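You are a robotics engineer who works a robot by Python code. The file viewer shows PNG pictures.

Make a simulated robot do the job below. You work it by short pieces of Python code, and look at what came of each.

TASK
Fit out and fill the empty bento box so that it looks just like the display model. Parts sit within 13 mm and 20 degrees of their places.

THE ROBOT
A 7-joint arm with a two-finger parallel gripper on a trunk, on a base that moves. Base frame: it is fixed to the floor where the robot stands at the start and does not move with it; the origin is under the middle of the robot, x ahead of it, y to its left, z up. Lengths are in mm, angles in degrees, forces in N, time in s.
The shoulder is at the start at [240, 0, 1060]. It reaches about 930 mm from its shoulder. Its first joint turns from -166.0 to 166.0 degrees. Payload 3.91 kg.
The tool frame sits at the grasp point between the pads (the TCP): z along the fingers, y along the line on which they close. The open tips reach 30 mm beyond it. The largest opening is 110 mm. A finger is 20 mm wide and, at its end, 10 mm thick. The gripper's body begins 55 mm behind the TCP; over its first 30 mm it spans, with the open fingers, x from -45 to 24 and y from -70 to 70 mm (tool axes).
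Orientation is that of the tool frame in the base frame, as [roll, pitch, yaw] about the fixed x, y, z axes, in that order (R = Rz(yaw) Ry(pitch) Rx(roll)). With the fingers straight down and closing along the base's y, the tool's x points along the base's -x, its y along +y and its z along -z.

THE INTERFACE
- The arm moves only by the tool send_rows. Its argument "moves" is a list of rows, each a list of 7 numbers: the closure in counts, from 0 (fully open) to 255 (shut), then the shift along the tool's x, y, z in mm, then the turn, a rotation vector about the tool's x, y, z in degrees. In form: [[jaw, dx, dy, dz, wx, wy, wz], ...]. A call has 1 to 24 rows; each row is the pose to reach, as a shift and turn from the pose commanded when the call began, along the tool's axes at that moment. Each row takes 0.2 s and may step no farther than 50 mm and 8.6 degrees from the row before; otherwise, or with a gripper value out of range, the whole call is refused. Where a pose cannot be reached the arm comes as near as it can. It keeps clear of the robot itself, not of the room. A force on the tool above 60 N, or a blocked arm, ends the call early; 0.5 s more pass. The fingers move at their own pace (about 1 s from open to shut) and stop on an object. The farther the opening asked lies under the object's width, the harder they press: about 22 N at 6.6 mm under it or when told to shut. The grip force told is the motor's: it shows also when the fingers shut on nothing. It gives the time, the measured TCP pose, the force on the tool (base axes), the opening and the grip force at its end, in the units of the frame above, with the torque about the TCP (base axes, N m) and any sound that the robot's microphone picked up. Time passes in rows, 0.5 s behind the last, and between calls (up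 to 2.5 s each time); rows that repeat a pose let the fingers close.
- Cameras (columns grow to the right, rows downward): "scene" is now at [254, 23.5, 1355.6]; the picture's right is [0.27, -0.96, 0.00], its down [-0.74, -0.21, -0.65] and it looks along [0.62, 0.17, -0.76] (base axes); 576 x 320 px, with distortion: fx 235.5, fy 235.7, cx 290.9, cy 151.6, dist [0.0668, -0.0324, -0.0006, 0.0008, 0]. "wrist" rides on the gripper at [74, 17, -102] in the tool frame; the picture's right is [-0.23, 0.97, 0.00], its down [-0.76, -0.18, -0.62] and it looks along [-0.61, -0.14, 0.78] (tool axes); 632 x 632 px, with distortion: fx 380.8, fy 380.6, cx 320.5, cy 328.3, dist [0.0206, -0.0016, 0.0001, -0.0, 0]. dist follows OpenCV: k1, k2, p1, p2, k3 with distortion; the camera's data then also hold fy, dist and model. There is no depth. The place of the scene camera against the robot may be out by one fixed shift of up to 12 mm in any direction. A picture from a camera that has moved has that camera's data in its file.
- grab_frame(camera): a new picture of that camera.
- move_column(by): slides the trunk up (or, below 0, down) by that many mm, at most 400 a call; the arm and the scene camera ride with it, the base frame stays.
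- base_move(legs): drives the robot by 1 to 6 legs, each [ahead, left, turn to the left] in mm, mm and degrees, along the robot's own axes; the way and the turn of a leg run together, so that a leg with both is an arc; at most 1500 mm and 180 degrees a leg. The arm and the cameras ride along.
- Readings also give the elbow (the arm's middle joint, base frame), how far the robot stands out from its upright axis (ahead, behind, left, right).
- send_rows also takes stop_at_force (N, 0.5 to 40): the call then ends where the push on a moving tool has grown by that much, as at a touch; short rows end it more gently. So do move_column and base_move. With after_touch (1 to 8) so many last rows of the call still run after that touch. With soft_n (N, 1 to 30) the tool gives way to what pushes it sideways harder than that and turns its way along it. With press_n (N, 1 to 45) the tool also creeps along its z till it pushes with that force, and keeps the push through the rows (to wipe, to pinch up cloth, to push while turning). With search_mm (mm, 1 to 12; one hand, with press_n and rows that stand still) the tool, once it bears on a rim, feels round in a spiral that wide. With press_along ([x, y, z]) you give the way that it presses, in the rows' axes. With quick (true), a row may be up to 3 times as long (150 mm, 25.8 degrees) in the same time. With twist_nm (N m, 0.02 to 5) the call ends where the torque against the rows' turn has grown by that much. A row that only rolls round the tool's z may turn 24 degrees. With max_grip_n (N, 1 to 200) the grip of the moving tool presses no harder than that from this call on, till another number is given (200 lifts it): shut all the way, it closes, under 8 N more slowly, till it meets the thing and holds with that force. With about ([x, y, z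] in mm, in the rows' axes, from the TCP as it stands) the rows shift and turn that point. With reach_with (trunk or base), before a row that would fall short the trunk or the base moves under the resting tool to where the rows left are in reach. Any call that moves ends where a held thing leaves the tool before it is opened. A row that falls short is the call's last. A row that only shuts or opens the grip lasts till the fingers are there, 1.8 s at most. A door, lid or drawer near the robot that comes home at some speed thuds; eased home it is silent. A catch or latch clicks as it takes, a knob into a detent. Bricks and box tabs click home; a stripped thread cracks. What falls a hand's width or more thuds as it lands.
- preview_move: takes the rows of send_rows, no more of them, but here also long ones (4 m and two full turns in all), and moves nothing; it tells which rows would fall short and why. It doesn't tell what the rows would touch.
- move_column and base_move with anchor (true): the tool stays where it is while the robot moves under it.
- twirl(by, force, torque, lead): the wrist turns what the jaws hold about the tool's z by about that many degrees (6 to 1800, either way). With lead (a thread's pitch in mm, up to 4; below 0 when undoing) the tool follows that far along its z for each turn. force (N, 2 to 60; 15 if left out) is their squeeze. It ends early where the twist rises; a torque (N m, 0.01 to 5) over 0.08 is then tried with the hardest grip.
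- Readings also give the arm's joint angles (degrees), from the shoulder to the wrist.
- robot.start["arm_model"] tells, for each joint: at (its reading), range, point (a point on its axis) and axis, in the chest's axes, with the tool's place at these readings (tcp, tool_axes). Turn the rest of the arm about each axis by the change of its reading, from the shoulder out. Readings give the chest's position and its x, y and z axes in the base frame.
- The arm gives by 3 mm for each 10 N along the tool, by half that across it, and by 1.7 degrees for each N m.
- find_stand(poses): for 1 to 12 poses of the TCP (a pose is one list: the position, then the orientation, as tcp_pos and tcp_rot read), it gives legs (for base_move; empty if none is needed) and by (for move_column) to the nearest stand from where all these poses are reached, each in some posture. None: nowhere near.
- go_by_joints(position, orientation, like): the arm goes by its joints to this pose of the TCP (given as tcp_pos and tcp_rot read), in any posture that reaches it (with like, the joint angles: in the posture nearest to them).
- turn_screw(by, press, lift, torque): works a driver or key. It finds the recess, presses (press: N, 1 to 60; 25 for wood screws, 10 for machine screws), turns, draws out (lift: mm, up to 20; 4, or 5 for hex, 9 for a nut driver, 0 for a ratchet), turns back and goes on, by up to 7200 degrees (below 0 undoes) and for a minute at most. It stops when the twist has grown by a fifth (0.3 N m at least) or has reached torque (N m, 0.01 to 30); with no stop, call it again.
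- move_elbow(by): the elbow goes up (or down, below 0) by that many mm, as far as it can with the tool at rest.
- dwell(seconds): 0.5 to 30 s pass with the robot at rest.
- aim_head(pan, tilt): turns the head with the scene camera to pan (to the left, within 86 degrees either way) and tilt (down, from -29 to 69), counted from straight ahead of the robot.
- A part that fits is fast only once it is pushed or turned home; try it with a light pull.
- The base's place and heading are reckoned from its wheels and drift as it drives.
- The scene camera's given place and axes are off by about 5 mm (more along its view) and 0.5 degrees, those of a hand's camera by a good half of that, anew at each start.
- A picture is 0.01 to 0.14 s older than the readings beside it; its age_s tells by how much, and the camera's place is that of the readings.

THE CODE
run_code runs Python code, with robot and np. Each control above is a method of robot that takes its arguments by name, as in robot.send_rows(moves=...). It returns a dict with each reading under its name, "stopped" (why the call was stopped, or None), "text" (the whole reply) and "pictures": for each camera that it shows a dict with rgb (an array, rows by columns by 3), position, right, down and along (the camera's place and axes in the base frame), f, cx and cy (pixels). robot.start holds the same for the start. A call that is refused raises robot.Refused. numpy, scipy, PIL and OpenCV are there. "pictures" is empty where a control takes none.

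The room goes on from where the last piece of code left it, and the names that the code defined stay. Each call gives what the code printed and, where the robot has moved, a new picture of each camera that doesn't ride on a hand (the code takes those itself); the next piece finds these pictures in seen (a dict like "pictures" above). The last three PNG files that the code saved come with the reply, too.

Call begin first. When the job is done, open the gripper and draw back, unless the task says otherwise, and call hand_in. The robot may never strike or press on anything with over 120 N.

Request:
begin()

```text
The code runs in /workdir/runs/start0.
clock: 0.0
tcp_pos: [441.3, 58.8, 1199.8]
tcp_rot: [-180.0, 0.0, 179.9]
force: [0.1, 0.3, 0.2]
torque: [0.03, 0.02, -0.01]
finger_gap: 110.2
grip_force: 0.1
joint angles: [62.3, 116.6, -35.4, 123.3, -33.8, 111.3, -93.6]
elbow: [400.9, -264.5, 1244.8]
trunk travel left (down, up): [-575.0, 107.0]
robot x, y, heading: [-0.5, -1.9, -0.2]
stands out: [488.0, 340.0, 340.0, 340.0]
chest position: [139.8, 0.7, 1061.4]
chest axes: [[1.0, 0.0, 0.0], [0.0, 1.0, 0.0], [0.0, 0.0, 1.0]]
head pan, tilt: [15.6, 49.8]
at 0 s; pictures: scene
```

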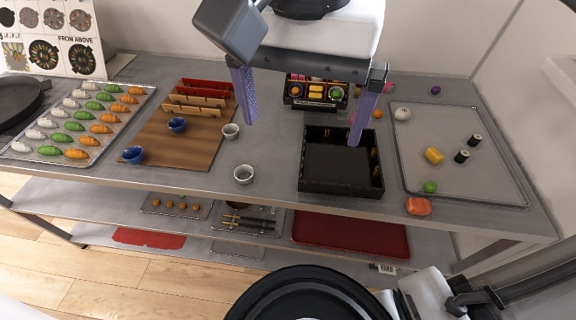

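```python
import numpy as np, cv2
from PIL import Image
for k,v in robot.start.items():
    if k!='pictures': print(k, v)
p=robot.start['pictures']
for c in p: print(c,{k:v for k,v in p[c].items() if k!='rgb'})
s=robot.grab_frame(camera='scene'); print(s.keys())
w=robot.grab_frame(camera='wrist'); print({k:v for k,v in w.items() if k!='pictures'})
def save(img,name,sc=1):
    im=Image.fromarray(img)
    if sc!=1: im=im.resize((int(im.width*sc),int(im.height*sc)),Image.LANCZOS)
    im.save(name)
save(s['pictures']['scene']['rgb'],'s.png',3)
save(w['pictures']['wrist']['rgb'],'w.png',1.5)
print({k:v for k,v in w['pictures']['wrist'].items() if k!='rgb'})
```

```text
stopped None
text clock: 0.0
tcp_pos: [441.3, 58.8, 1199.8]
tcp_rot: [-180.0, 0.0, 179.9]
force: [0.1, 0.3, 0.2]
torque: [0.03, 0.02, -0.01]
finger_gap: 110.2
grip_force: 0.1
joint angles: [62.3, 116.6, -35.4, 123.3, -33.8, 111.3, -93.6]
elbow: [400.9, -264.5, 1244.8]
trunk travel left (down, up): [-575.0, 107.0]
robot x, y, heading: [-0.5, -1.9, -0.2]
stands out: [488.0, 340.0, 340.0, 340.0]
chest position: [139.8, 0.7, 1061.4]
chest axes: [[1.0, 0.0, 0.0], [0.0, 1.0, 0.0], [0.0, 0.0, 1.0]]
head pan, tilt: [15.6, 49.8]
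clock 0.0
tcp_pos [441.3, 58.8, 1199.8]
tcp_rot [-180.0, 0.0, 179.9]
force [0.1, 0.3, 0.2]
torque [0.03, 0.02, -0.01]
finger_gap 110.2
grip_force 0.1
joint angles [62.3, 116.6, -35.4, 123.3, -33.8, 111.3, -93.6]
elbow [400.9, -264.5, 1244.8]
trunk travel left (down, up) [-575.0, 107.0]
robot x, y, heading [-0.5, -1.9, -0.2]
stands out [488.0, 340.0, 340.0, 340.0]
chest position [139.8, 0.7, 1061.4]
chest axes [[1.0, 0.0, 0.0], [0.0, 1.0, 0.0], [0.0, 0.0, 1.0]]
head pan, tilt [15.6, 49.8]
arm_model {'at': [62.31, 116.55, -35.43, 123.34, -33.82, 111.29, -93.64], 'range': [[-164.0, 164.0], [-66.0, 124.0], [-147.0, 147.0], [2.0, 147.0], [-164.0, 164.0], [-115.0, 115.0], [-172.0, 172.0]], 'point': [[100.0, 0.0, 100.0], [100.0, 0.0, 0.0], [144.9, -85.5, 48.3], [261.8, -264.3, 186.6], [287.5, -169.0, 255.8], [301.9, 58.6, 344.7], [301.9, 58.6, 274.7]], 'axis': [[0.0, 0.0, -1.0], [-0.8854, -0.4647, 0.0], [0.4157, -0.7921, 0.447], [-0.8419, -0.1492, 0.5186], [0.059, 0.9298, 0.3632], [-0.998, 0.0633, 0.0], [0.0, 0.0001, -1.0]], 'slides': [False, False, False, False, False, False, False], 'tcp': [301.9, 58.6, 139.7], 'tool_axes': [[-1.0, -0.0002, 0.0], [-0.0002, 1.0, 0.0001], [0.0, 0.0001, -1.0]]}
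scene {'position': array([ 254. ,   23.5, 1355.6]), 'right': array([ 0.2693, -0.9631,  0.    ]), 'down': array([-0.7353, -0.2056, -0.6458]), 'along': array([ 0.6219,  0.1739, -0.7635]), 'f': 235.5, 'cx': 290.9, 'cy': 151.6, 'fy': 235.7, 'dist': array([ 0.0668, -0.0324, -0.0006,  0.0008,  0.    ]), 'model': 'radial', 'age_s': 0.049}
wrist {'position': array([ 366.8,   76.4, 1301.8]), 'right': array([2.275e-01, 9.738e-01, 8.000e-04]), 'down': array([ 0.762 , -0.1786,  0.6225]), 'along': array([ 0.6062, -0.141 , -0.7827]), 'f': 380.8, 'cx': 320.5, 'cy': 328.3, 'fy': 380.6, 'dist': array([ 0.0206, -0.0016,  0.0001, -0.    ,  0.    ]), 'model': 'radial', 'age_s': 0.045}
dict_keys(['stopped', 'text', 'taken', 'pictures'])
{'stopped': None, 'text': 'taken', 'taken': ''}
{'position': array([ 366.8,   76.4, 1301.8]), 'right': array([2.275e-01, 9.738e-01, 8.000e-04]), 'down': array([ 0.762 , -0.1786,  0.6225]), 'along': array([ 0.6062, -0.141 , -0.7827]), 'f': 380.8, 'cx': 320.5, 'cy': 328.3, 'fy': 380.6, 'dist': array([ 0.0206, -0.0016,  0.0001, -0.    ,  0.    ]), 'model': 'radial', 'age_s': 0.045}
at 0 s; pictures: s.png, w.png
```

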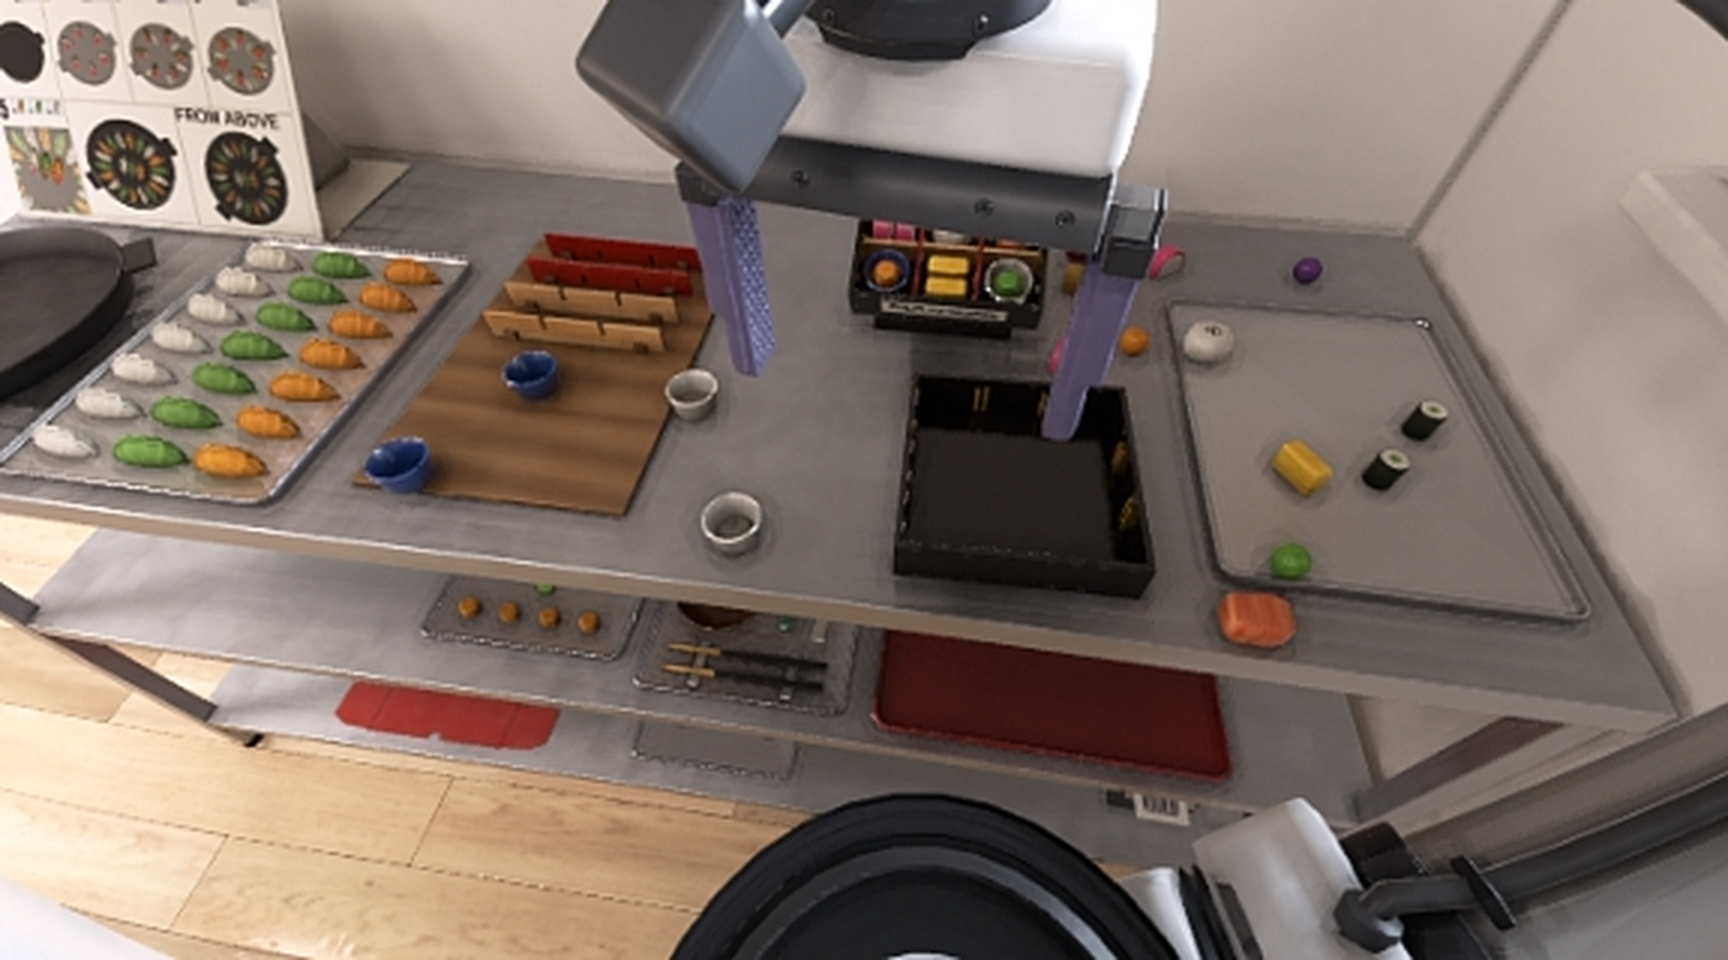

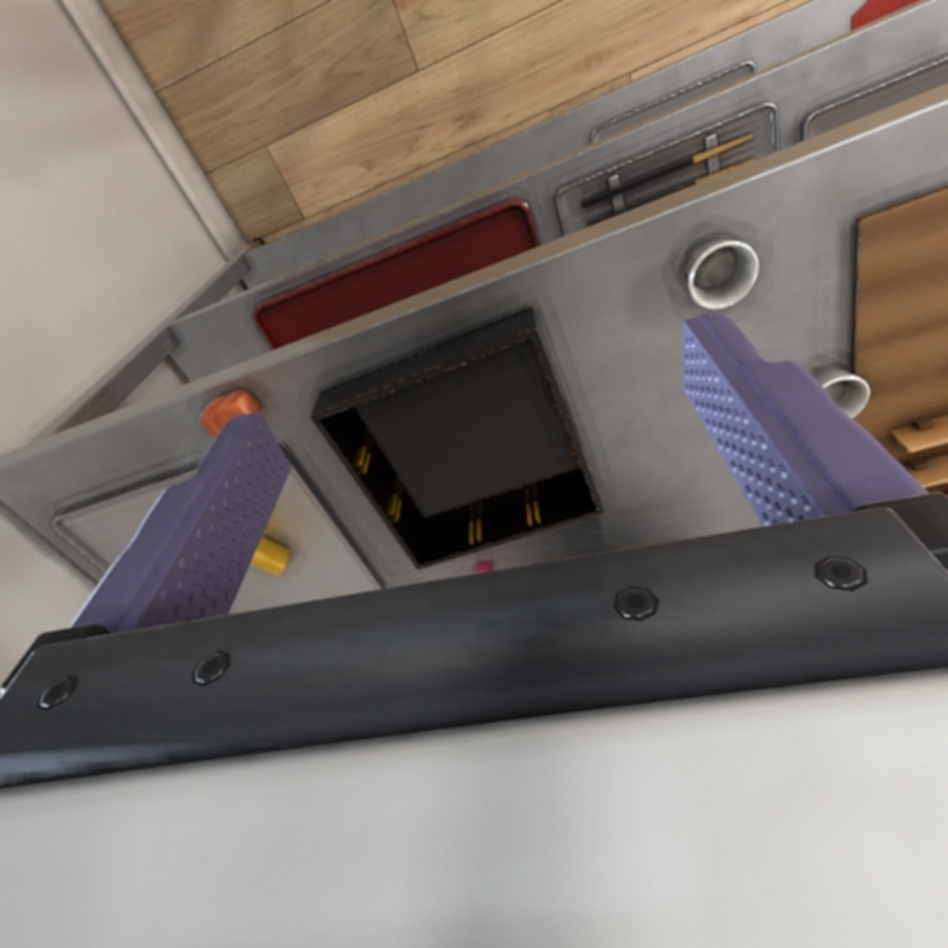

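```python
from scipy.spatial.transform import Rotation as Rot
import pickle
def K(c): return np.array([[c['f'],0,c['cx']],[0,c['fy'],c['cy']],[0,0,1.]])
def RC(c): return np.array([c['right'],c['down'],c['along']]).T
def ray(c,u,v):
    n=cv2.undistortPoints(np.array([[[u,v]]],float),K(c),np.array(c['dist'],float))[0,0]
    d=RC(c)@np.array([n[0],n[1],1.]); return np.array(c['position'],float),d/np.linalg.norm(d)
def onz(c,u,v,z):
    o,d=ray(c,u,v); return o+d*(z-o[2])/d[2]
def tri(obs):
    A=np.zeros((3,3));b=np.zeros(3);rs=[]
    for c,u,v in obs:
        o,d=ray(c,u,v);M=np.eye(3)-np.outer(d,d);A+=M;b+=M@o;rs.append((o,M))
    p=np.linalg.solve(A,b); return p.round(1),[round(float(np.linalg.norm(M@(p-o))),1) for o,M in rs]
def proj(c,P):
    P=np.atleast_2d(np.array(P,float)); Q=(P-np.array(c['position']))@RC(c)
    return cv2.projectPoints(Q,np.zeros(3),np.zeros(3),K(c),np.array(c['dist'],float))[0][:,0]
S0=s['pictures']['scene'];W0=w['pictures']['wrist']
for a,b in [((731,518),(722,273)),((1255,615),(232,413)),((1156,570),(312,417)),((897,548),(533,335)),((1124,388),(418,567)),((915,373),(602,511)),((626,514),(858,218))]:
    print(tri([(S0,a[0]/3,a[1]/3),(W0,b[0]/1.5,b[1]/1.5)]))
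```

```text
(array([515.7, 201.6, 929.4]), [2.8, 2.8])
(array([ 544.3, -161.4,  917.8]), [0.1, 0.1])
(array([552.7, -94.9, 932.8]), [1.4, 1.4])
(array([530.2,  78.5, 921.7]), [4.2, 4.2])
(array([714.9, -62.3, 943.1]), [0.0, 0.0])
(array([673. , 104. , 957.1]), [0.9, 0.9])
(array([510. , 290. , 908.1]), [2.0, 2.0])
at 0 s; pictures: none, as the robot has not moved
```

```python
ST={'jaw':0,'r':robot.start}
def Rm(rot): return Rot.from_euler('xyz',rot,degrees=True).as_matrix()
def eul(R): return Rot.from_matrix(R).as_euler('xyz',degrees=True)
R0=np.diag([-1.,1,-1])
def Rz(a): return Rot.from_euler('z',a,degrees=True).as_matrix()
def Ry(a): return Rot.from_euler('y',a,degrees=True).as_matrix()
def Rx(a): return Rot.from_euler('x',a,degrees=True).as_matrix()
def ori(yaw=0,tilt=0): return Rz(yaw)@Ry(tilt)@R0   # tilt>0: fingers point back toward camera side
def cur(): return np.array(ST['r']['tcp_pos'],float),Rm(ST['r']['tcp_rot'])
def brief(r):
    print('t',r.get('clock'),'pos',r['tcp_pos'],'rot',r['tcp_rot'],'F',r['force'],'T',r['torque'],'gap',r['finger_gap'],'grip',r['grip_force'],'stop',r['stopped'])
    extra=[l for l in r['text'].split('\n') if not any(l.startswith(k) for k in ['clock','tcp_','force:','torque:','finger_gap','grip_force','joint angles','elbow','trunk travel','robot x','stands out','chest','head pan'])]
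    if extra: print('   ',extra)
def mkrows(p,R,step=35,astep=7,jaw=None,start=None):
    p0,Rc=start if start is not None else cur()
    d=Rc.T@(np.array(p,float)-p0); rv=Rot.from_matrix(Rc.T@R).as_rotvec(degrees=True)
    n=int(max(1,np.ceil(np.linalg.norm(d)/step),np.ceil(np.linalg.norm(rv)/astep)))
    j=ST['jaw'] if jaw is None else jaw
    return [[j]+list(map(float,d*(i+1)/n))+list(map(float,rv*(i+1)/n)) for i in range(n)]
def send(rows,quiet=False,**kw):
    r=robot.send_rows(moves=rows,**kw); ST['r']=r; ST['jaw']=rows[-1][0]
    if not quiet or r['stopped']: brief(r)
    return r
def goto(p,R=None,step=35,astep=7,jaw=None,quiet=False,**kw):
    if R is None: R=cur()[1]
    while True:
        rows=mkrows(p,R,step,astep,jaw)
        if len(rows)<=24: return send(rows,quiet,**kw)
        r=send(rows[:24],True,**kw)
        if r['stopped']: return r
def prev(p,R):
    rows=mkrows(p,R,1000,1000); rows=mkrows(p,R,100,30)
    r=robot.preview_move(moves=rows); print(r['text'])
PICS={}
def wrist(name,sc=1.5,show=True):
    c=robot.grab_frame(camera='wrist')['pictures']['wrist']; c['tcp']=cur(); PICS[name]=c
    if show: save(c['rgb'],name+'.png',sc)
    return c
def scene(name,sc=3,show=True):
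    c=robot.grab_frame(camera='scene')['pictures']['scene']; PICS[name]=c
    if show: save(c['rgb'],name+'.png',sc)
    return c
def crop(c,u0,v0,u1,v1,name,sc=4,gamma=1):
    if isinstance(c,str): c=PICS[c]
    im=c['rgb'][v0:v1,u0:u1]
    if gamma!=1: im=(255*(im/255.)**gamma).astype(np.uint8)
    save(im,name+'.png',sc)
prev([700,40,1200],ori(0,0)); prev([720,40,1150],ori(0,20))
print(ori(0,20))
```

```text
every row is in reach
every row is in reach
[[-0.93969262  0.         -0.34202014]
 [ 0.          1.          0.        ]
 [ 0.34202014  0.         -0.93969262]]
at 0 s; pictures: scene
```

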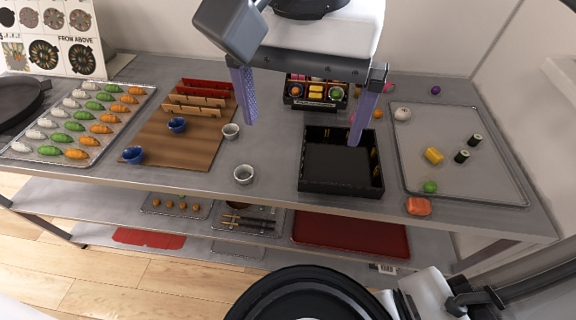

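```python
r=goto([760,40,1150],ori(0,0)); print(r['joint angles'],r['elbow'])
wrist('a1')
```

```text
t 2.5 pos [758.3, 39.5, 1150.2] rot [179.9, -0.3, 179.9] F [-0.9, 0.2, -0.6] T [-0.03, 0.0, 0.0] gap 110.2 grip 0.0 stop None
    ["joints allow a turn about the tool's z of: [310.0, -40.0]"]
[39.6, 112.9, -70.8, 79.7, -69.1, 111.7, -132.0] [513.9, -180.3, 1210.4]
at 2 s; pictures: scene, a1.png
```

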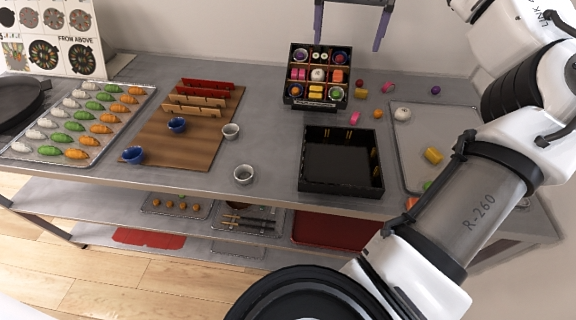

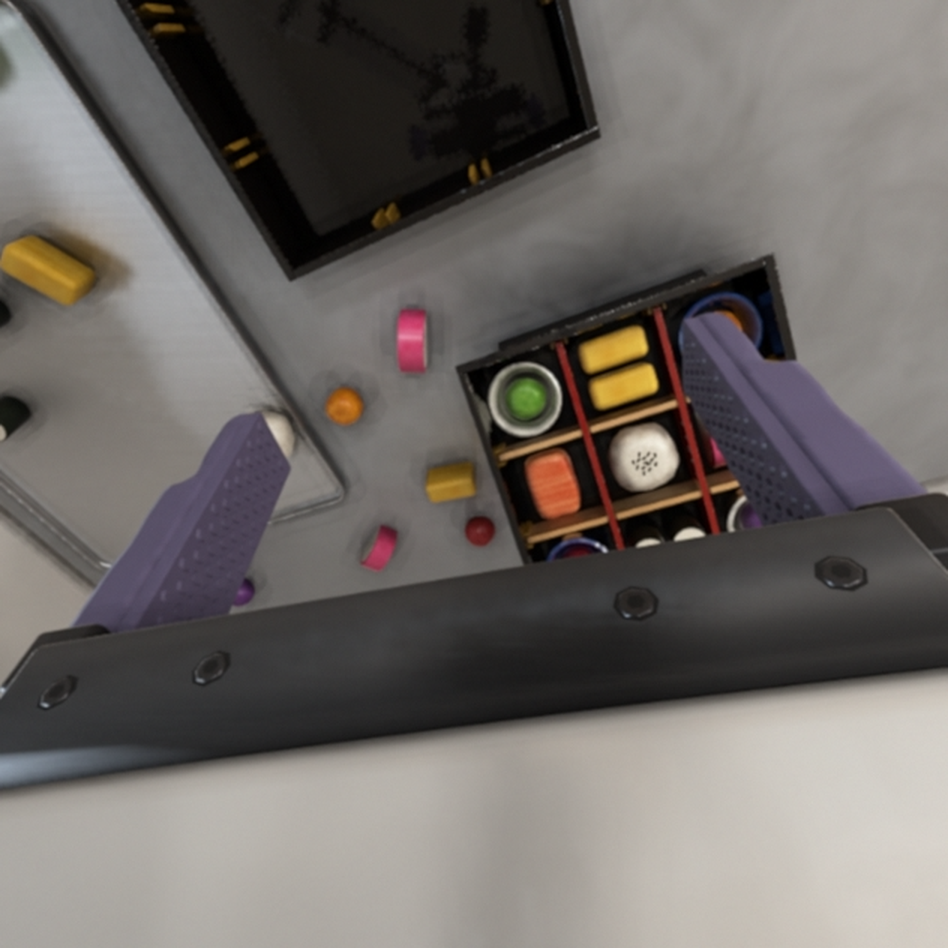

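```python
S1=scene('s1',show=False)
for uv in [(400,152),(680,185),(1170,215),(1410,240),(1675,715),(0,495),(900,600)]:
    print(uv,onz(S0,uv[0]/3,uv[1]/3,900).round())
crop('s1',260,30,460,140,'c1',8)
crop('s1',100,60,260,200,'c2',8)
A1=PICS['a1']
for a,b in [((283,96),(773,257)),((349,101),(459,368)),((303.5,125),(598,131)),((375,129),(292,279))]:
    print(tri([(S1,a[0],a[1]),(A1,b[0]/1.5,b[1]/1.5)]))
```

```text
(400, 152) [947. 840. 900.]
(680, 185) [977. 471. 900.]
(1170, 215) [1067. -106.  900.]
(1410, 240) [1078. -354.  900.]
(1675, 715) [ 554. -415.  900.]
(0, 495) [400. 777. 900.]
(900, 600) [499.  72. 900.]
(array([817.1, 201.6, 915.6]), [4.5, 4.5])
(array([837.9,   9.9, 923.3]), [1.1, 1.1])
(array([736.8, 115.8, 891.7]), [5.4, 5.4])
(array([769.5, -75.9, 897.6]), [3.3, 3.3])
at 2 s; pictures: c1.png, c2.png
```

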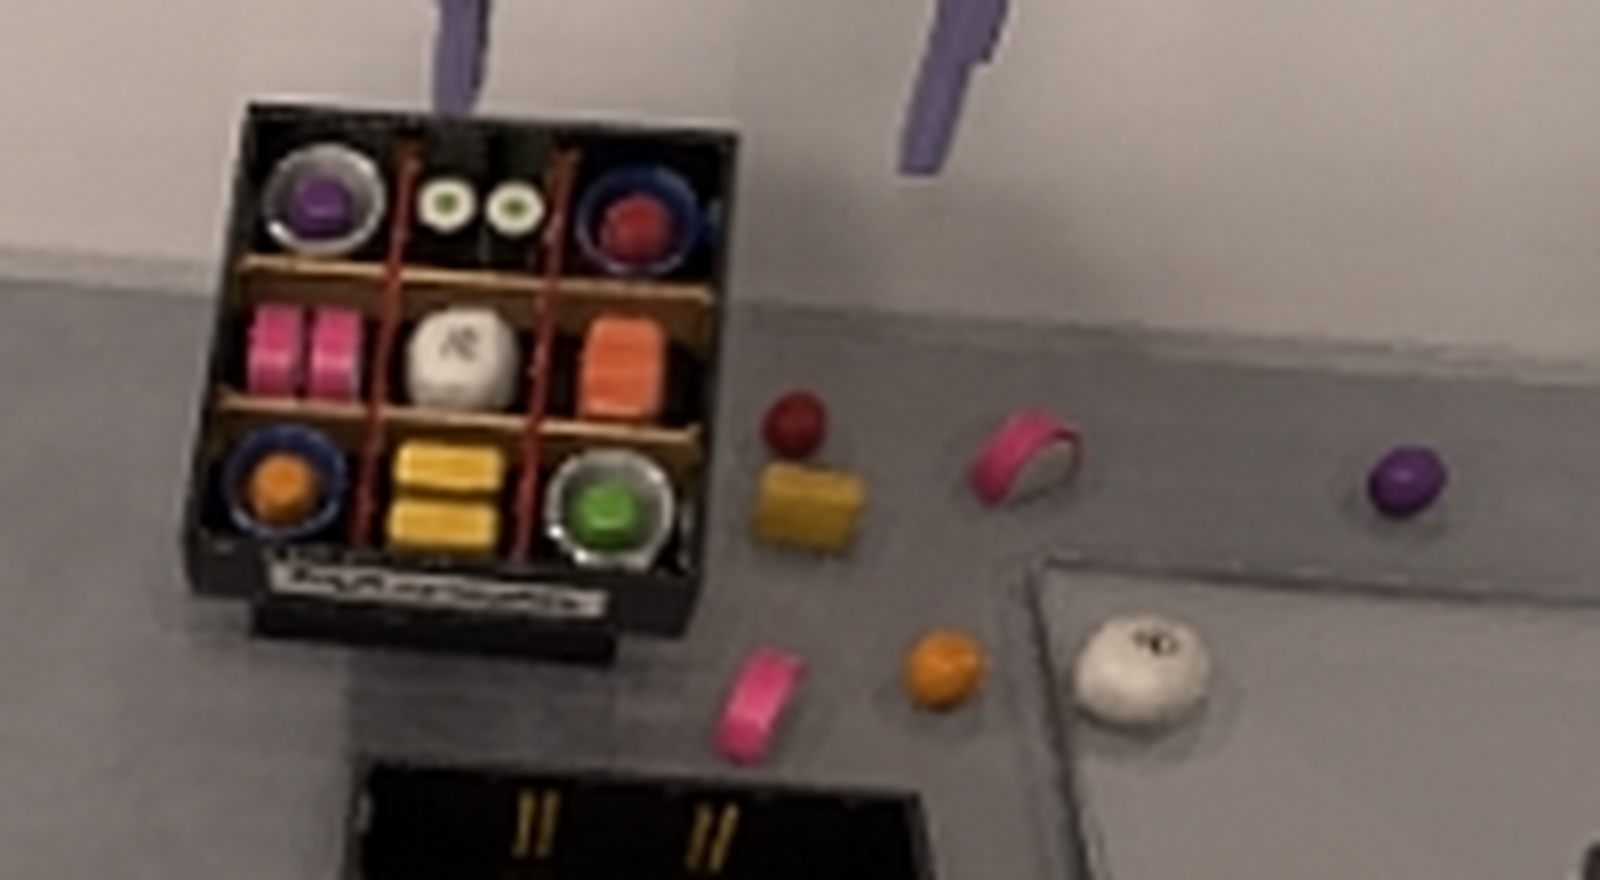

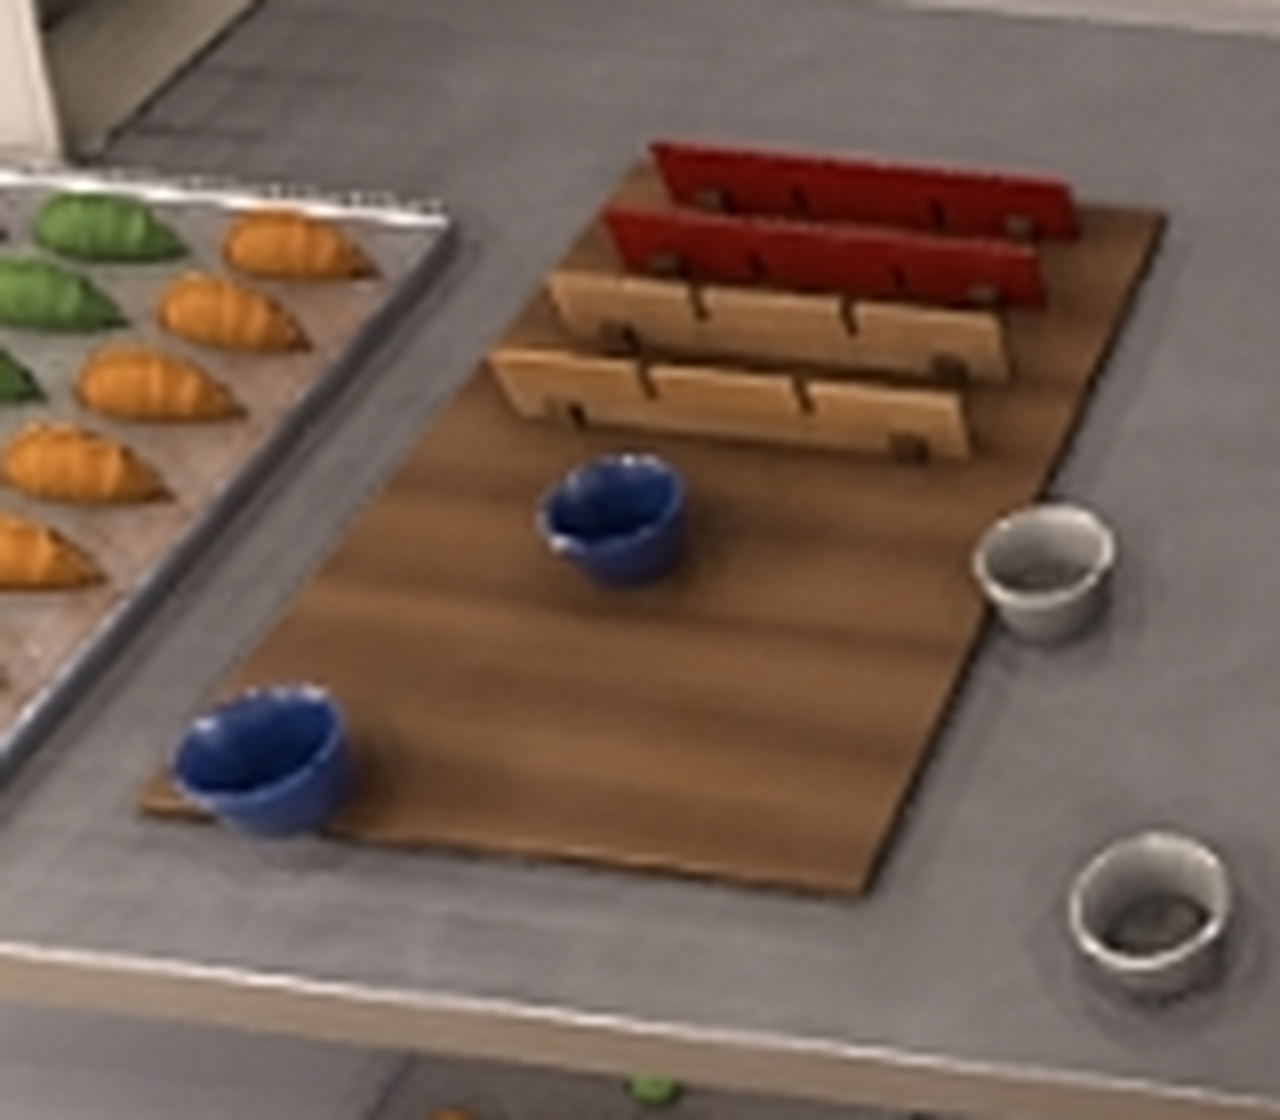

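```python
pc,Rc_=A1['tcp']
CAMP=Rc_.T@(A1['position']-pc); CAMR=Rc_.T@RC(A1); print(CAMP,CAMR)
def lookpose(P,R,dist,uv=(320,200)):
    d=np.array([(uv[0]-320.5)/380.8,(uv[1]-328.3)/380.6,1]); d/=np.linalg.norm(d)
    cam=np.array(P,float)-R@CAMR@d*dist
    return cam-R@CAMP
R=ori(13,0); p=lookpose([890,110,930],R,330); print(p); prev(p,R)
r=goto(p,R); print(r['joint angles'],r['elbow'])
wrist('a2')
```

```text
[  74.56470576   19.14760863 -101.27770603] [[-2.24496454e-01 -7.60344538e-01 -6.09439075e-01]
 [ 9.74493877e-01 -1.74775917e-01 -1.40905564e-01]
 [ 5.25341181e-04 -6.25595702e-01  7.80174959e-01]]
[ 853.59693053  108.66817725 1138.63749182]
every row is in reach
t 3.8 pos [855.1, 108.3, 1137.6] rot [-179.9, 0.2, -167.0] F [-0.7, 0.4, -0.7] T [0.02, 0.01, 0.0] gap 110.2 grip 0.1 stop None
    ["joints allow a turn about the tool's z of: [330.0, -10.0]"]
[16.2, 112.4, -80.1, 48.4, -79.0, 111.6, -156.6] [567.9, -59.9, 1201.4]
at 4 s; pictures: scene, a2.png
```

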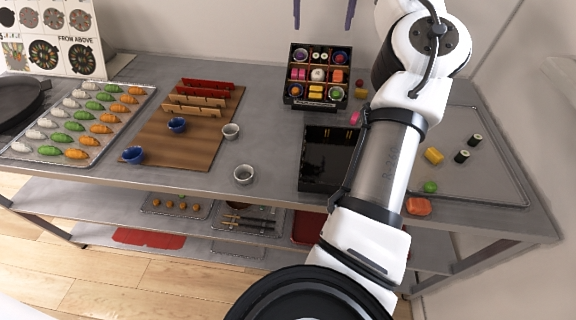

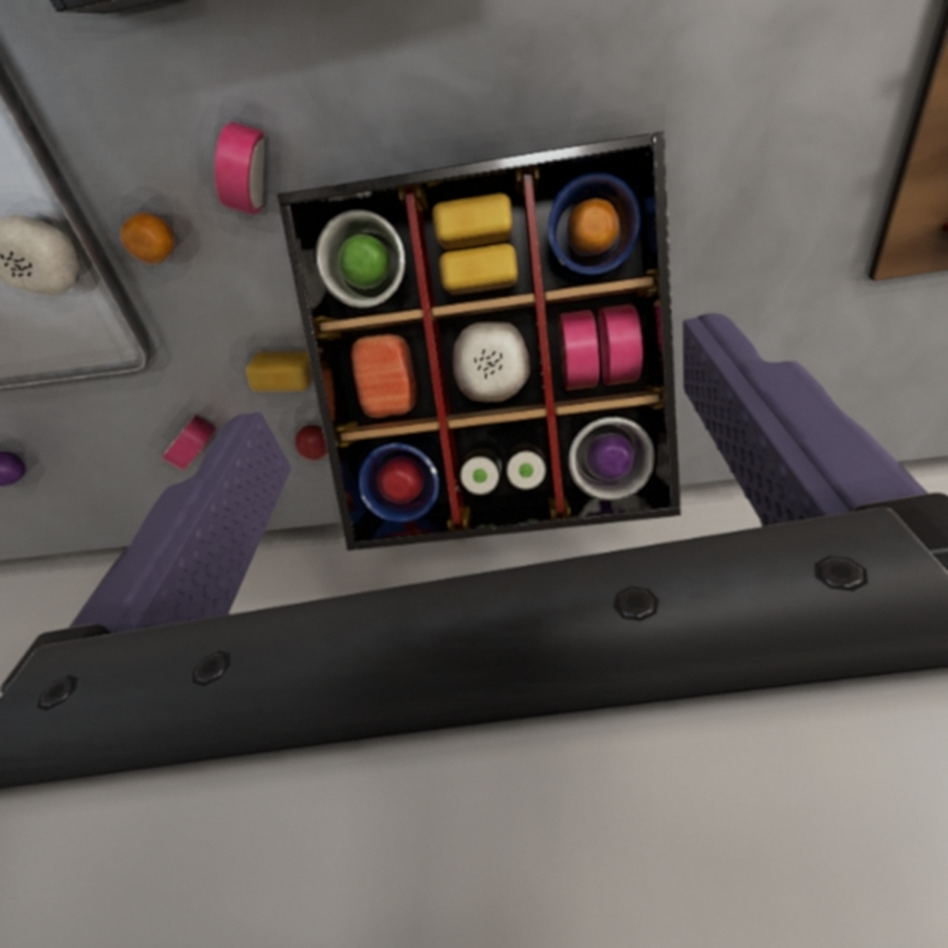

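```python
A2=PICS['a2']
def T2(n1,a,n2,b,s1=1.5,s2=1.5): 
    return tri([(PICS[n1],(a[0]+.5)/s1-.5,(a[1]+.5)/s1-.5),(PICS[n2],(b[0]+.5)/s2-.5,(b[1]+.5)/s2-.5)])
for n,a,b in [('orange',(344,406),(148,238)),('red',(480,531),(312,442)),('yel',(451,483),(280,372)),('modelNR',(457,367),(279,194)),('modelNL',(774,255),(663,132)),('rice',(644,462),(488,364)),('green',(527,399),(365,262)),('purple',(240,591),(7,468)),('tray',(345,492),(146,362))]:
    print(n,T2('a1',a,'a2',b))
crop('a2',170,70,470,380,'c1',4,0.7)
```

```text
orange (array([879.8, -97.6, 858.9]), [0.9, 0.9])
red (array([1028.5,  -23. ,  863.8]), [1.2, 1.2])
yel (array([968.2, -34.3, 864.5]), [1.0, 1.0])
modelNR (array([845.6,   4.3, 906.1]), [0.8, 0.8])
modelNL (array([819. , 199.9, 906.7]), [0.8, 0.8])
rice (array([926.5, 113.9, 938.1]), [1.1, 1.1])
green (array([879.9,  44.7, 905.5]), [1.1, 1.1])
purple (array([1061.1, -282.5,  853.8]), [0.0, 0.0])
tray (array([ 963.9, -131. ,  855.8]), [1.9, 1.9])
at 4 s; pictures: c1.png
```

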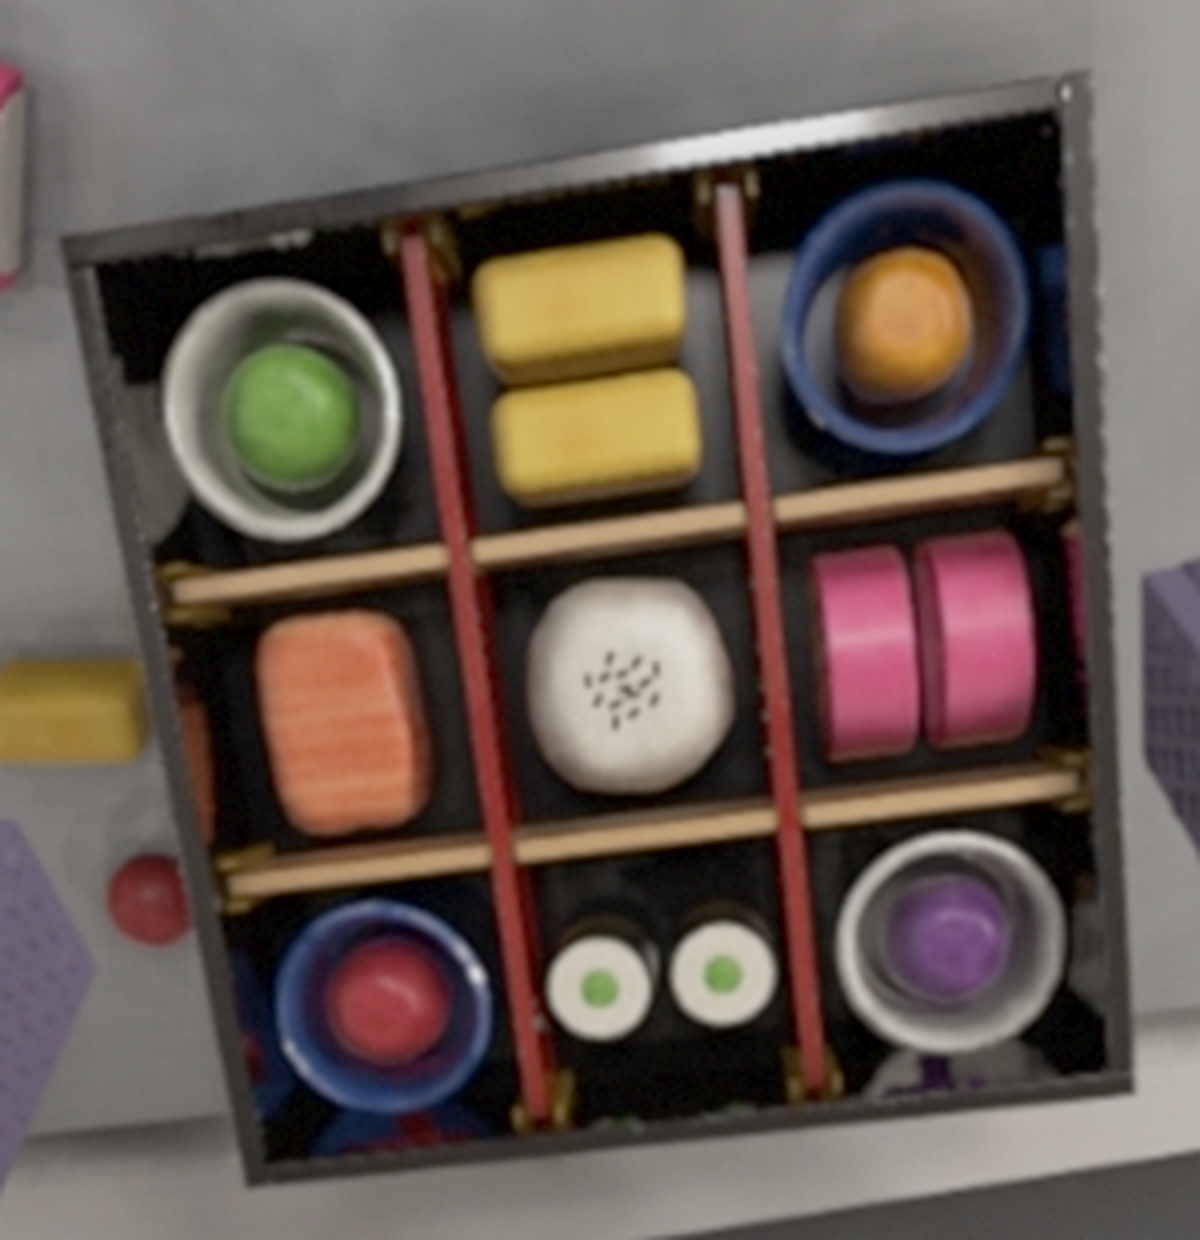

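```python
pts={'edgeL':((0,495),850),'edgeM':((900,600),850),'edgeR':((1675,715),850),'backL':((680,185),850),'backR':((1410,240),850),
'blue1':((398,458),880),'blue2':((531,370),880),'sil1':((691,387),880),'sil2':((731,515),880),
'w1L':((484,312),895),'w1R':((661,327),895),'w2L':((506,283),895),'w2R':((675,297),895),'r1L':((527,259),895),'r1R':((690,273),895),'r2L':((545,234),895),'r2R':((702,249),895),
'boxNL':((897,548),895),'boxNR':((1156,570),895),'boxFR':((1124,388),895),'boxFL':((915,373),895),
'salmon':((1256,617),860),'green':((1291,561),862),'yel':((1302,466),862),'maki1':((1386,468),865),'maki2':((1425,420),865),'rice':((1208,342),865),'purple':((1307,270),862),'orange':((1133,340),862)}
for k,(uv,z) in pts.items():
    P=onz(S0,uv[0]/3-.33,uv[1]/3-.33,z); print(k,P.round(),(Rz(-7.7)@P).round())
for n,c in PICS.items():
    if 'tcp' in c:
        pc,Rc_=c['tcp']; print(n,Rc_.T@(c['position']-pc),Rot.from_matrix(CAMR.T@Rc_.T@RC(c)).as_rotvec(degrees=True))
print(r['text'])
```

```text
edgeL [417. 861. 850.] [528. 798. 850.]
edgeM [526.  78. 850.] [532.   7. 850.]
edgeR [ 588. -463.  850.] [ 520. -538.  850.]
backL [1059.  522.  850.] [1119.  376.  850.]
backR [1170. -395.  850.] [1107. -548.  850.]
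blue1 [529. 525. 880.] [594. 450. 880.]
blue2 [657. 481. 880.] [715. 388. 880.]
sil1 [677. 323. 880.] [714. 230. 880.]
sil2 [549. 228. 880.] [574. 152. 880.]
w1L [706. 558. 895.] [774. 459. 895.]
w1R [734. 379. 895.] [778. 277. 895.]
w2L [754. 566. 895.] [823. 459. 895.]
w2R [782. 387. 895.] [827. 278. 895.]
r1L [798. 569. 895.] [867. 457. 895.]
r1R [825. 389. 895.] [869. 275. 895.]
r2L [846. 577. 895.] [916. 458. 895.]
r2R [869. 396. 895.] [915. 276. 895.]
boxNL [545.  86. 895.] [551.  12. 895.]
boxNR [ 579. -104.  895.] [ 559. -180.  895.]
boxFR [770. -71. 895.] [ 753. -174.  895.]
boxFL [738. 118. 895.] [748.  18. 895.]
salmon [ 582. -186.  860.] [ 551. -262.  860.]
green [ 640. -214.  862.] [ 605. -298.  862.]
yel [ 747. -233.  862.] [ 709. -331.  862.]
maki1 [ 760. -299.  865.] [ 713. -399.  865.]
maki2 [ 832. -342.  865.] [ 778. -451.  865.]
rice [ 895. -156.  865.] [ 866. -275.  865.]
purple [1056. -265.  862.] [1011. -405.  862.]
orange [882. -83. 862.] [ 863. -201.  862.]
a1 [  74.56470576   19.14760863 -101.27770603] [-7.58145309e-15 -3.88357428e-16  9.23034464e-15]
a2 [  72.69188447   17.71254373 -102.08543347] [ 0.20037299 -0.05254675  0.3018889 ]
clock: 3.8
tcp_pos: [855.1, 108.3, 1137.6]
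tcp_rot: [-179.9, 0.2, -167.0]
force: [-0.7, 0.4, -0.7]
torque: [0.02, 0.01, 0.0]
finger_gap: 110.2
grip_force: 0.1
joint angles: [16.2, 112.4, -80.1, 48.4, -79.0, 111.6, -156.6]
elbow: [567.9, -59.9, 1201.4]
joints allow a turn about the tool's z of: [330.0, -10.0]
trunk travel left (down, up): [-575.0, 107.0]
robot x, y, heading: [-0.5, -1.9, -0.2]
stands out: [906.0, 340.0, 340.0, 340.0]
chest position: [139.8, 0.6, 1061.5]
chest axes: [[1.0, -0.0001, 0.0], [0.0001, 1.0, 0.0001], [0.0, -0.0001, 1.0]]
head pan, tilt: [15.6, 49.8]
at 4 s; pictures: none, as the robot has not moved
```

```python
LOG=[]
r=goto([600,60,1180],ori(7.7,0)); wrist('a3')
ims=[]
for pan,tilt in [(70,60),(-70,60),(-50,25),(15,69)]:
    rr=robot.aim_head(pan=pan,tilt=tilt); ims.append(robot.grab_frame(camera='scene')['pictures']['scene']['rgb'])
save(np.vstack([np.hstack(ims[:2]),np.hstack(ims[2:])]),'around.png',1.4)
ST['r']=robot.aim_head(pan=0,tilt=50)
```

```text
t 5.8 pos [599.0, 61.5, 1180.4] rot [179.9, 0.4, -172.2] F [0.1, 0.1, -0.8] T [-0.02, 0.01, 0.0] gap 110.2 grip 0.0 stop None
    ["joints allow a turn about the tool's z of: [290.0, -50.0]"]
at 14 s; pictures: scene, a3.png, around.png
```

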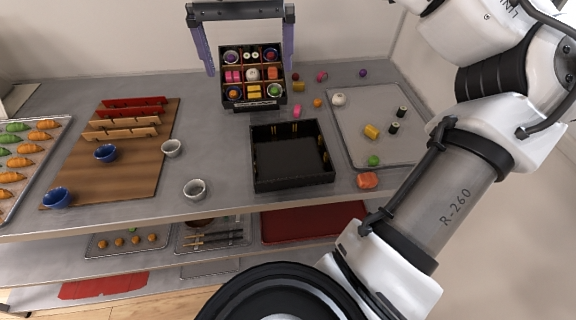

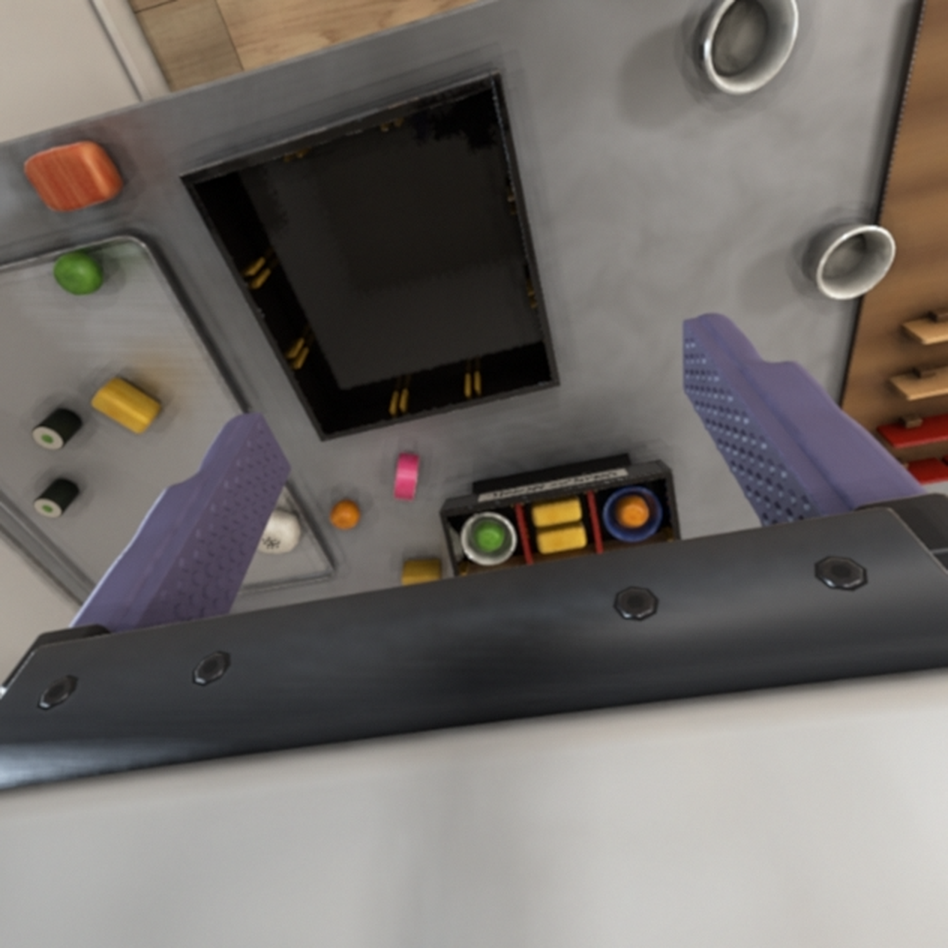

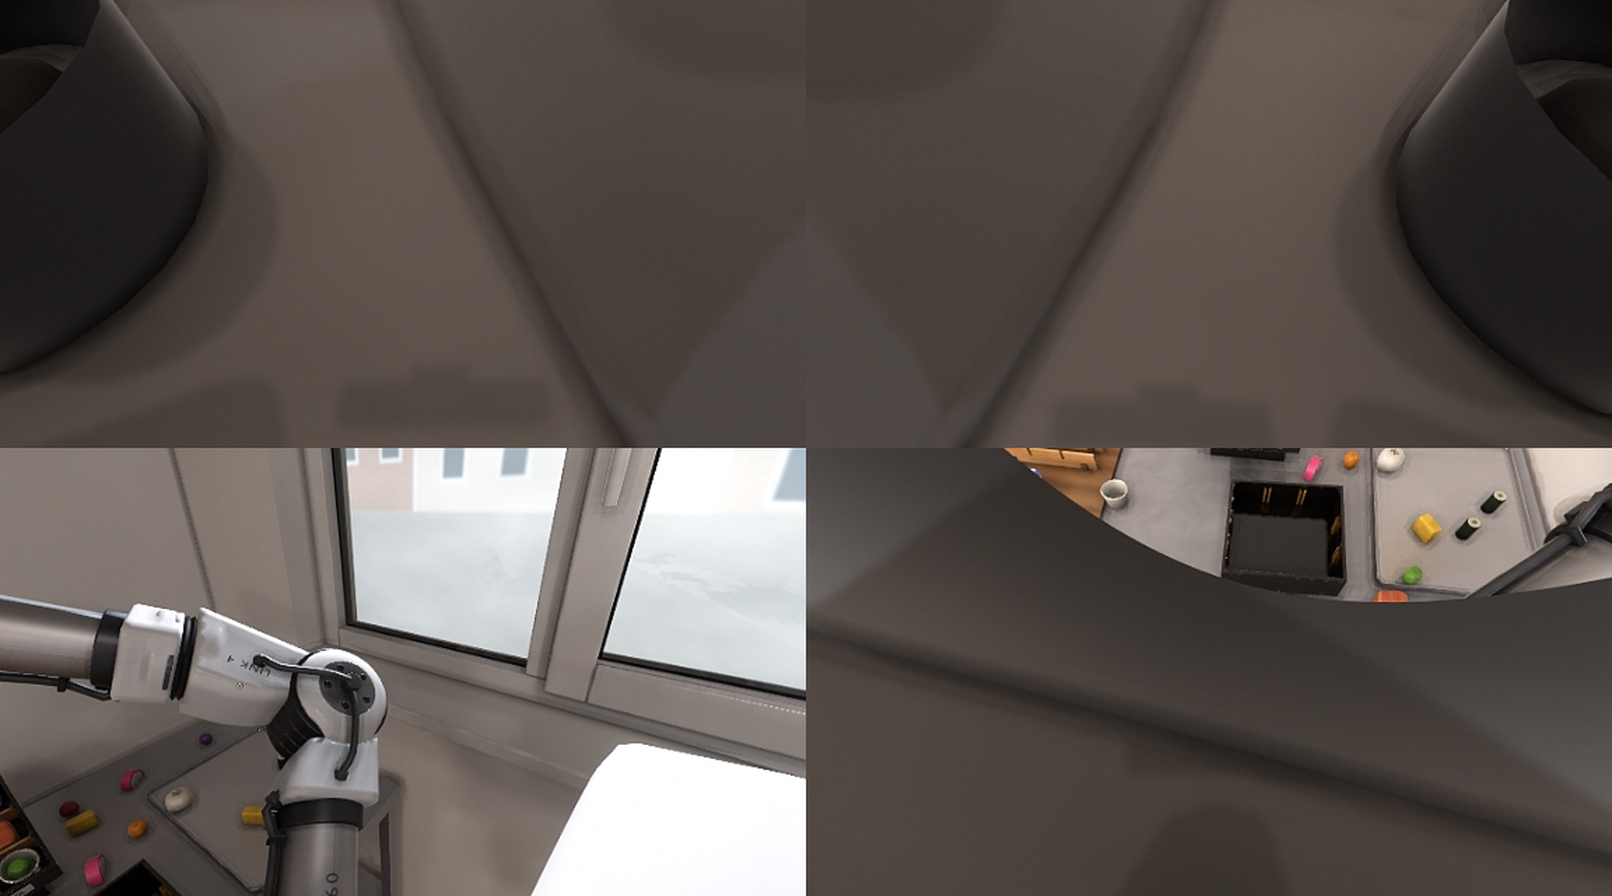

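```python
r=robot.base_move(legs=[[0,0,7.9],[120,100,0]]); ST['r']=r; print(r['text'])
wrist('b0')
```

```text
clock: 16.7
tcp_pos: [693.7, 258.3, 1179.8]
tcp_rot: [-179.9, 0.1, -164.6]
force: [-0.8, 0.4, -0.6]
torque: [-0.02, -0.01, -0.02]
finger_gap: 110.2
grip_force: 0.1
joint angles: [51.9, 114.7, -55.1, 106.2, -53.8, 112.5, -118.3]
elbow: [593.7, -51.1, 1230.4]
trunk travel left (down, up): [-575.0, 108.0]
robot x, y, heading: [106.3, 113.3, 7.4]
stands out: [646.0, 340.0, 340.0, 340.0]
chest position: [246.6, 136.1, 1059.6]
chest axes: [[0.9912, 0.1326, -0.0001], [-0.1326, 0.9912, -0.0002], [0.0001, 0.0002, 1.0]]
head pan, tilt: [0.0, 49.9]
at 17 s; pictures: scene, b0.png
```

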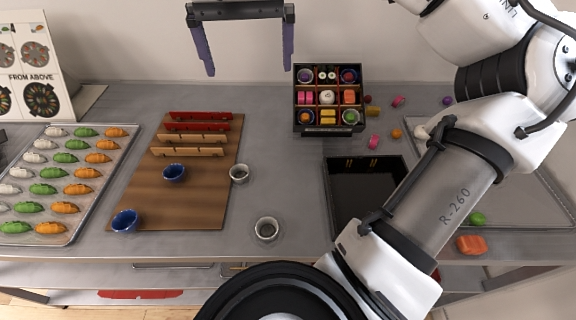

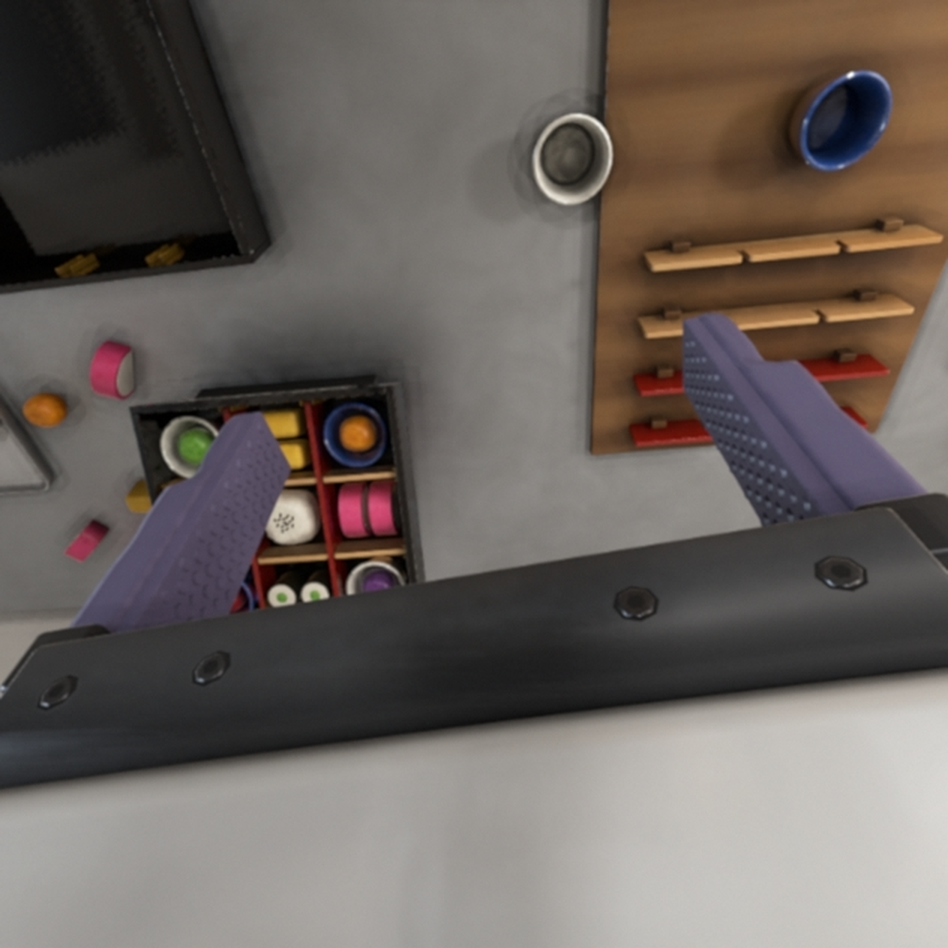

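```python
BC=np.array([657,10,880.])
def mosaic(names,out,sc=1,cols=2,gamma=1,rows=(0,440)):
    ims=[PICS[n]['rgb'][rows[0]:rows[1]] for n in names]
    while len(ims)%cols: ims.append(np.zeros_like(ims[0]))
    im=np.vstack([np.hstack(ims[i:i+cols]) for i in range(0,len(ims),cols)])
    if gamma!=1: im=(255*(im/255.)**gamma).astype(np.uint8)
    save(im,out+'.png',sc)
for i,yaw in enumerate([7.7,-37,-82,-127]):
    R=ori(yaw,0); p=lookpose(BC,R,320,(320,190))
    r=goto(p,R); print(p.round(1),r['joint angles'],r['elbow'])
    ST['r']=robot.dwell(seconds=0.5); brief(ST['r'])
    c=wrist('k%d'%i,show=False); pc,Rc_=c['tcp']; print(Rc_.T@(c['position']-pc))
mosaic(['k0','k1','k2','k3'],'m',1.4,gamma=.7)
```

```text
t 18.9 pos [633.0, 10.2, 1082.9] rot [-179.9, 0.1, -172.5] F [0.5, 0.3, -0.7] T [-0.03, 0.0, -0.01] gap 110.2 grip 0.1 stop None
    ["joints allow a turn about the tool's z of: [30.0, -30.0]"]
[ 631.1   11.1 1081.7] [100.7, 104.7, -57.1, 125.8, -57.8, 106.0, -146.0] [359.9, -194.7, 1170.2]
t 19.4 pos [633.1, 10.2, 1082.9] rot [-179.8, 0.1, -172.5] F [-0.4, -0.6, -0.5] T [0.02, 0.0, -0.02] gap 110.2 grip 0.0 stop None
    ['mean force: [-0.06, 0.29, 0.09]']
[  74.97457367   17.20627243 -101.19168688]
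t 21.2 pos [638.3, 30.0, 1082.4] rot [180.0, -0.2, 143.1] F [0.6, -0.3, 0.1] T [0.01, 0.01, 0.01] gap 110.2 grip 0.0 stop None
    ["joints allow a turn about the tool's z of: [0.0, -80.0]"]
[ 639.3   29.  1081.7] [101.6, 111.3, -59.6, 126.1, -54.4, 99.6, -102.0] [353.8, -180.3, 1205.5]
t 21.7 pos [638.3, 30.5, 1082.3] rot [-179.9, -0.1, 143.2] F [-0.7, 0.7, -0.3] T [0.03, 0.02, -0.01] gap 110.2 grip 0.0 stop None
    ['mean force: [-0.11, 0.15, 0.27]']
[  74.15938206   14.91261836 -101.79690499]
t 23.5 pos [658.2, 35.5, 1080.4] rot [-179.8, -0.3, 97.8] F [-0.1, 0.4, 0.6] T [0.02, 0.01, -0.01] gap 110.2 grip 0.0 stop None
    ["joints allow a turn about the tool's z of: [0.0, -120.0]"]
[ 657.9   35.9 1081.7] [98.1, 112.3, -62.0, 123.6, -55.4, 98.6, -56.3] [378.1, -175.8, 1212.9]
t 24.0 pos [658.1, 35.6, 1080.6] rot [-179.9, -0.3, 97.9] F [0.6, -0.5, 0.2] T [0.04, 0.01, -0.03] gap 110.2 grip 0.1 stop None
    ['mean force: [-0.16, -0.33, 0.09]']
[  73.17462413   16.16286002 -101.24661149]
t 25.7 pos [675.6, 26.3, 1082.0] rot [179.9, -0.1, 53.1] F [-0.5, -0.4, -0.6] T [0.0, -0.02, -0.03] gap 110.2 grip 0.0 stop None
    ["joints allow a turn about the tool's z of: [0.0, -160.0]"]
[ 676.    27.7 1081.7] [96.0, 111.8, -63.4, 120.5, -57.5, 99.7, -12.9] [388.2, -177.2, 1206.0]
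t 26.2 pos [675.5, 26.5, 1082.1] rot [179.9, -0.1, 53.3] F [-0.2, 1.0, -0.3] T [-0.01, 0.01, 0.01] gap 110.2 grip 0.0 stop None
    ['mean force: [-0.04, 0.02, -0.16]']
[  73.16966908   16.61446231 -101.94360779]
at 26 s; pictures: scene, m.png
```

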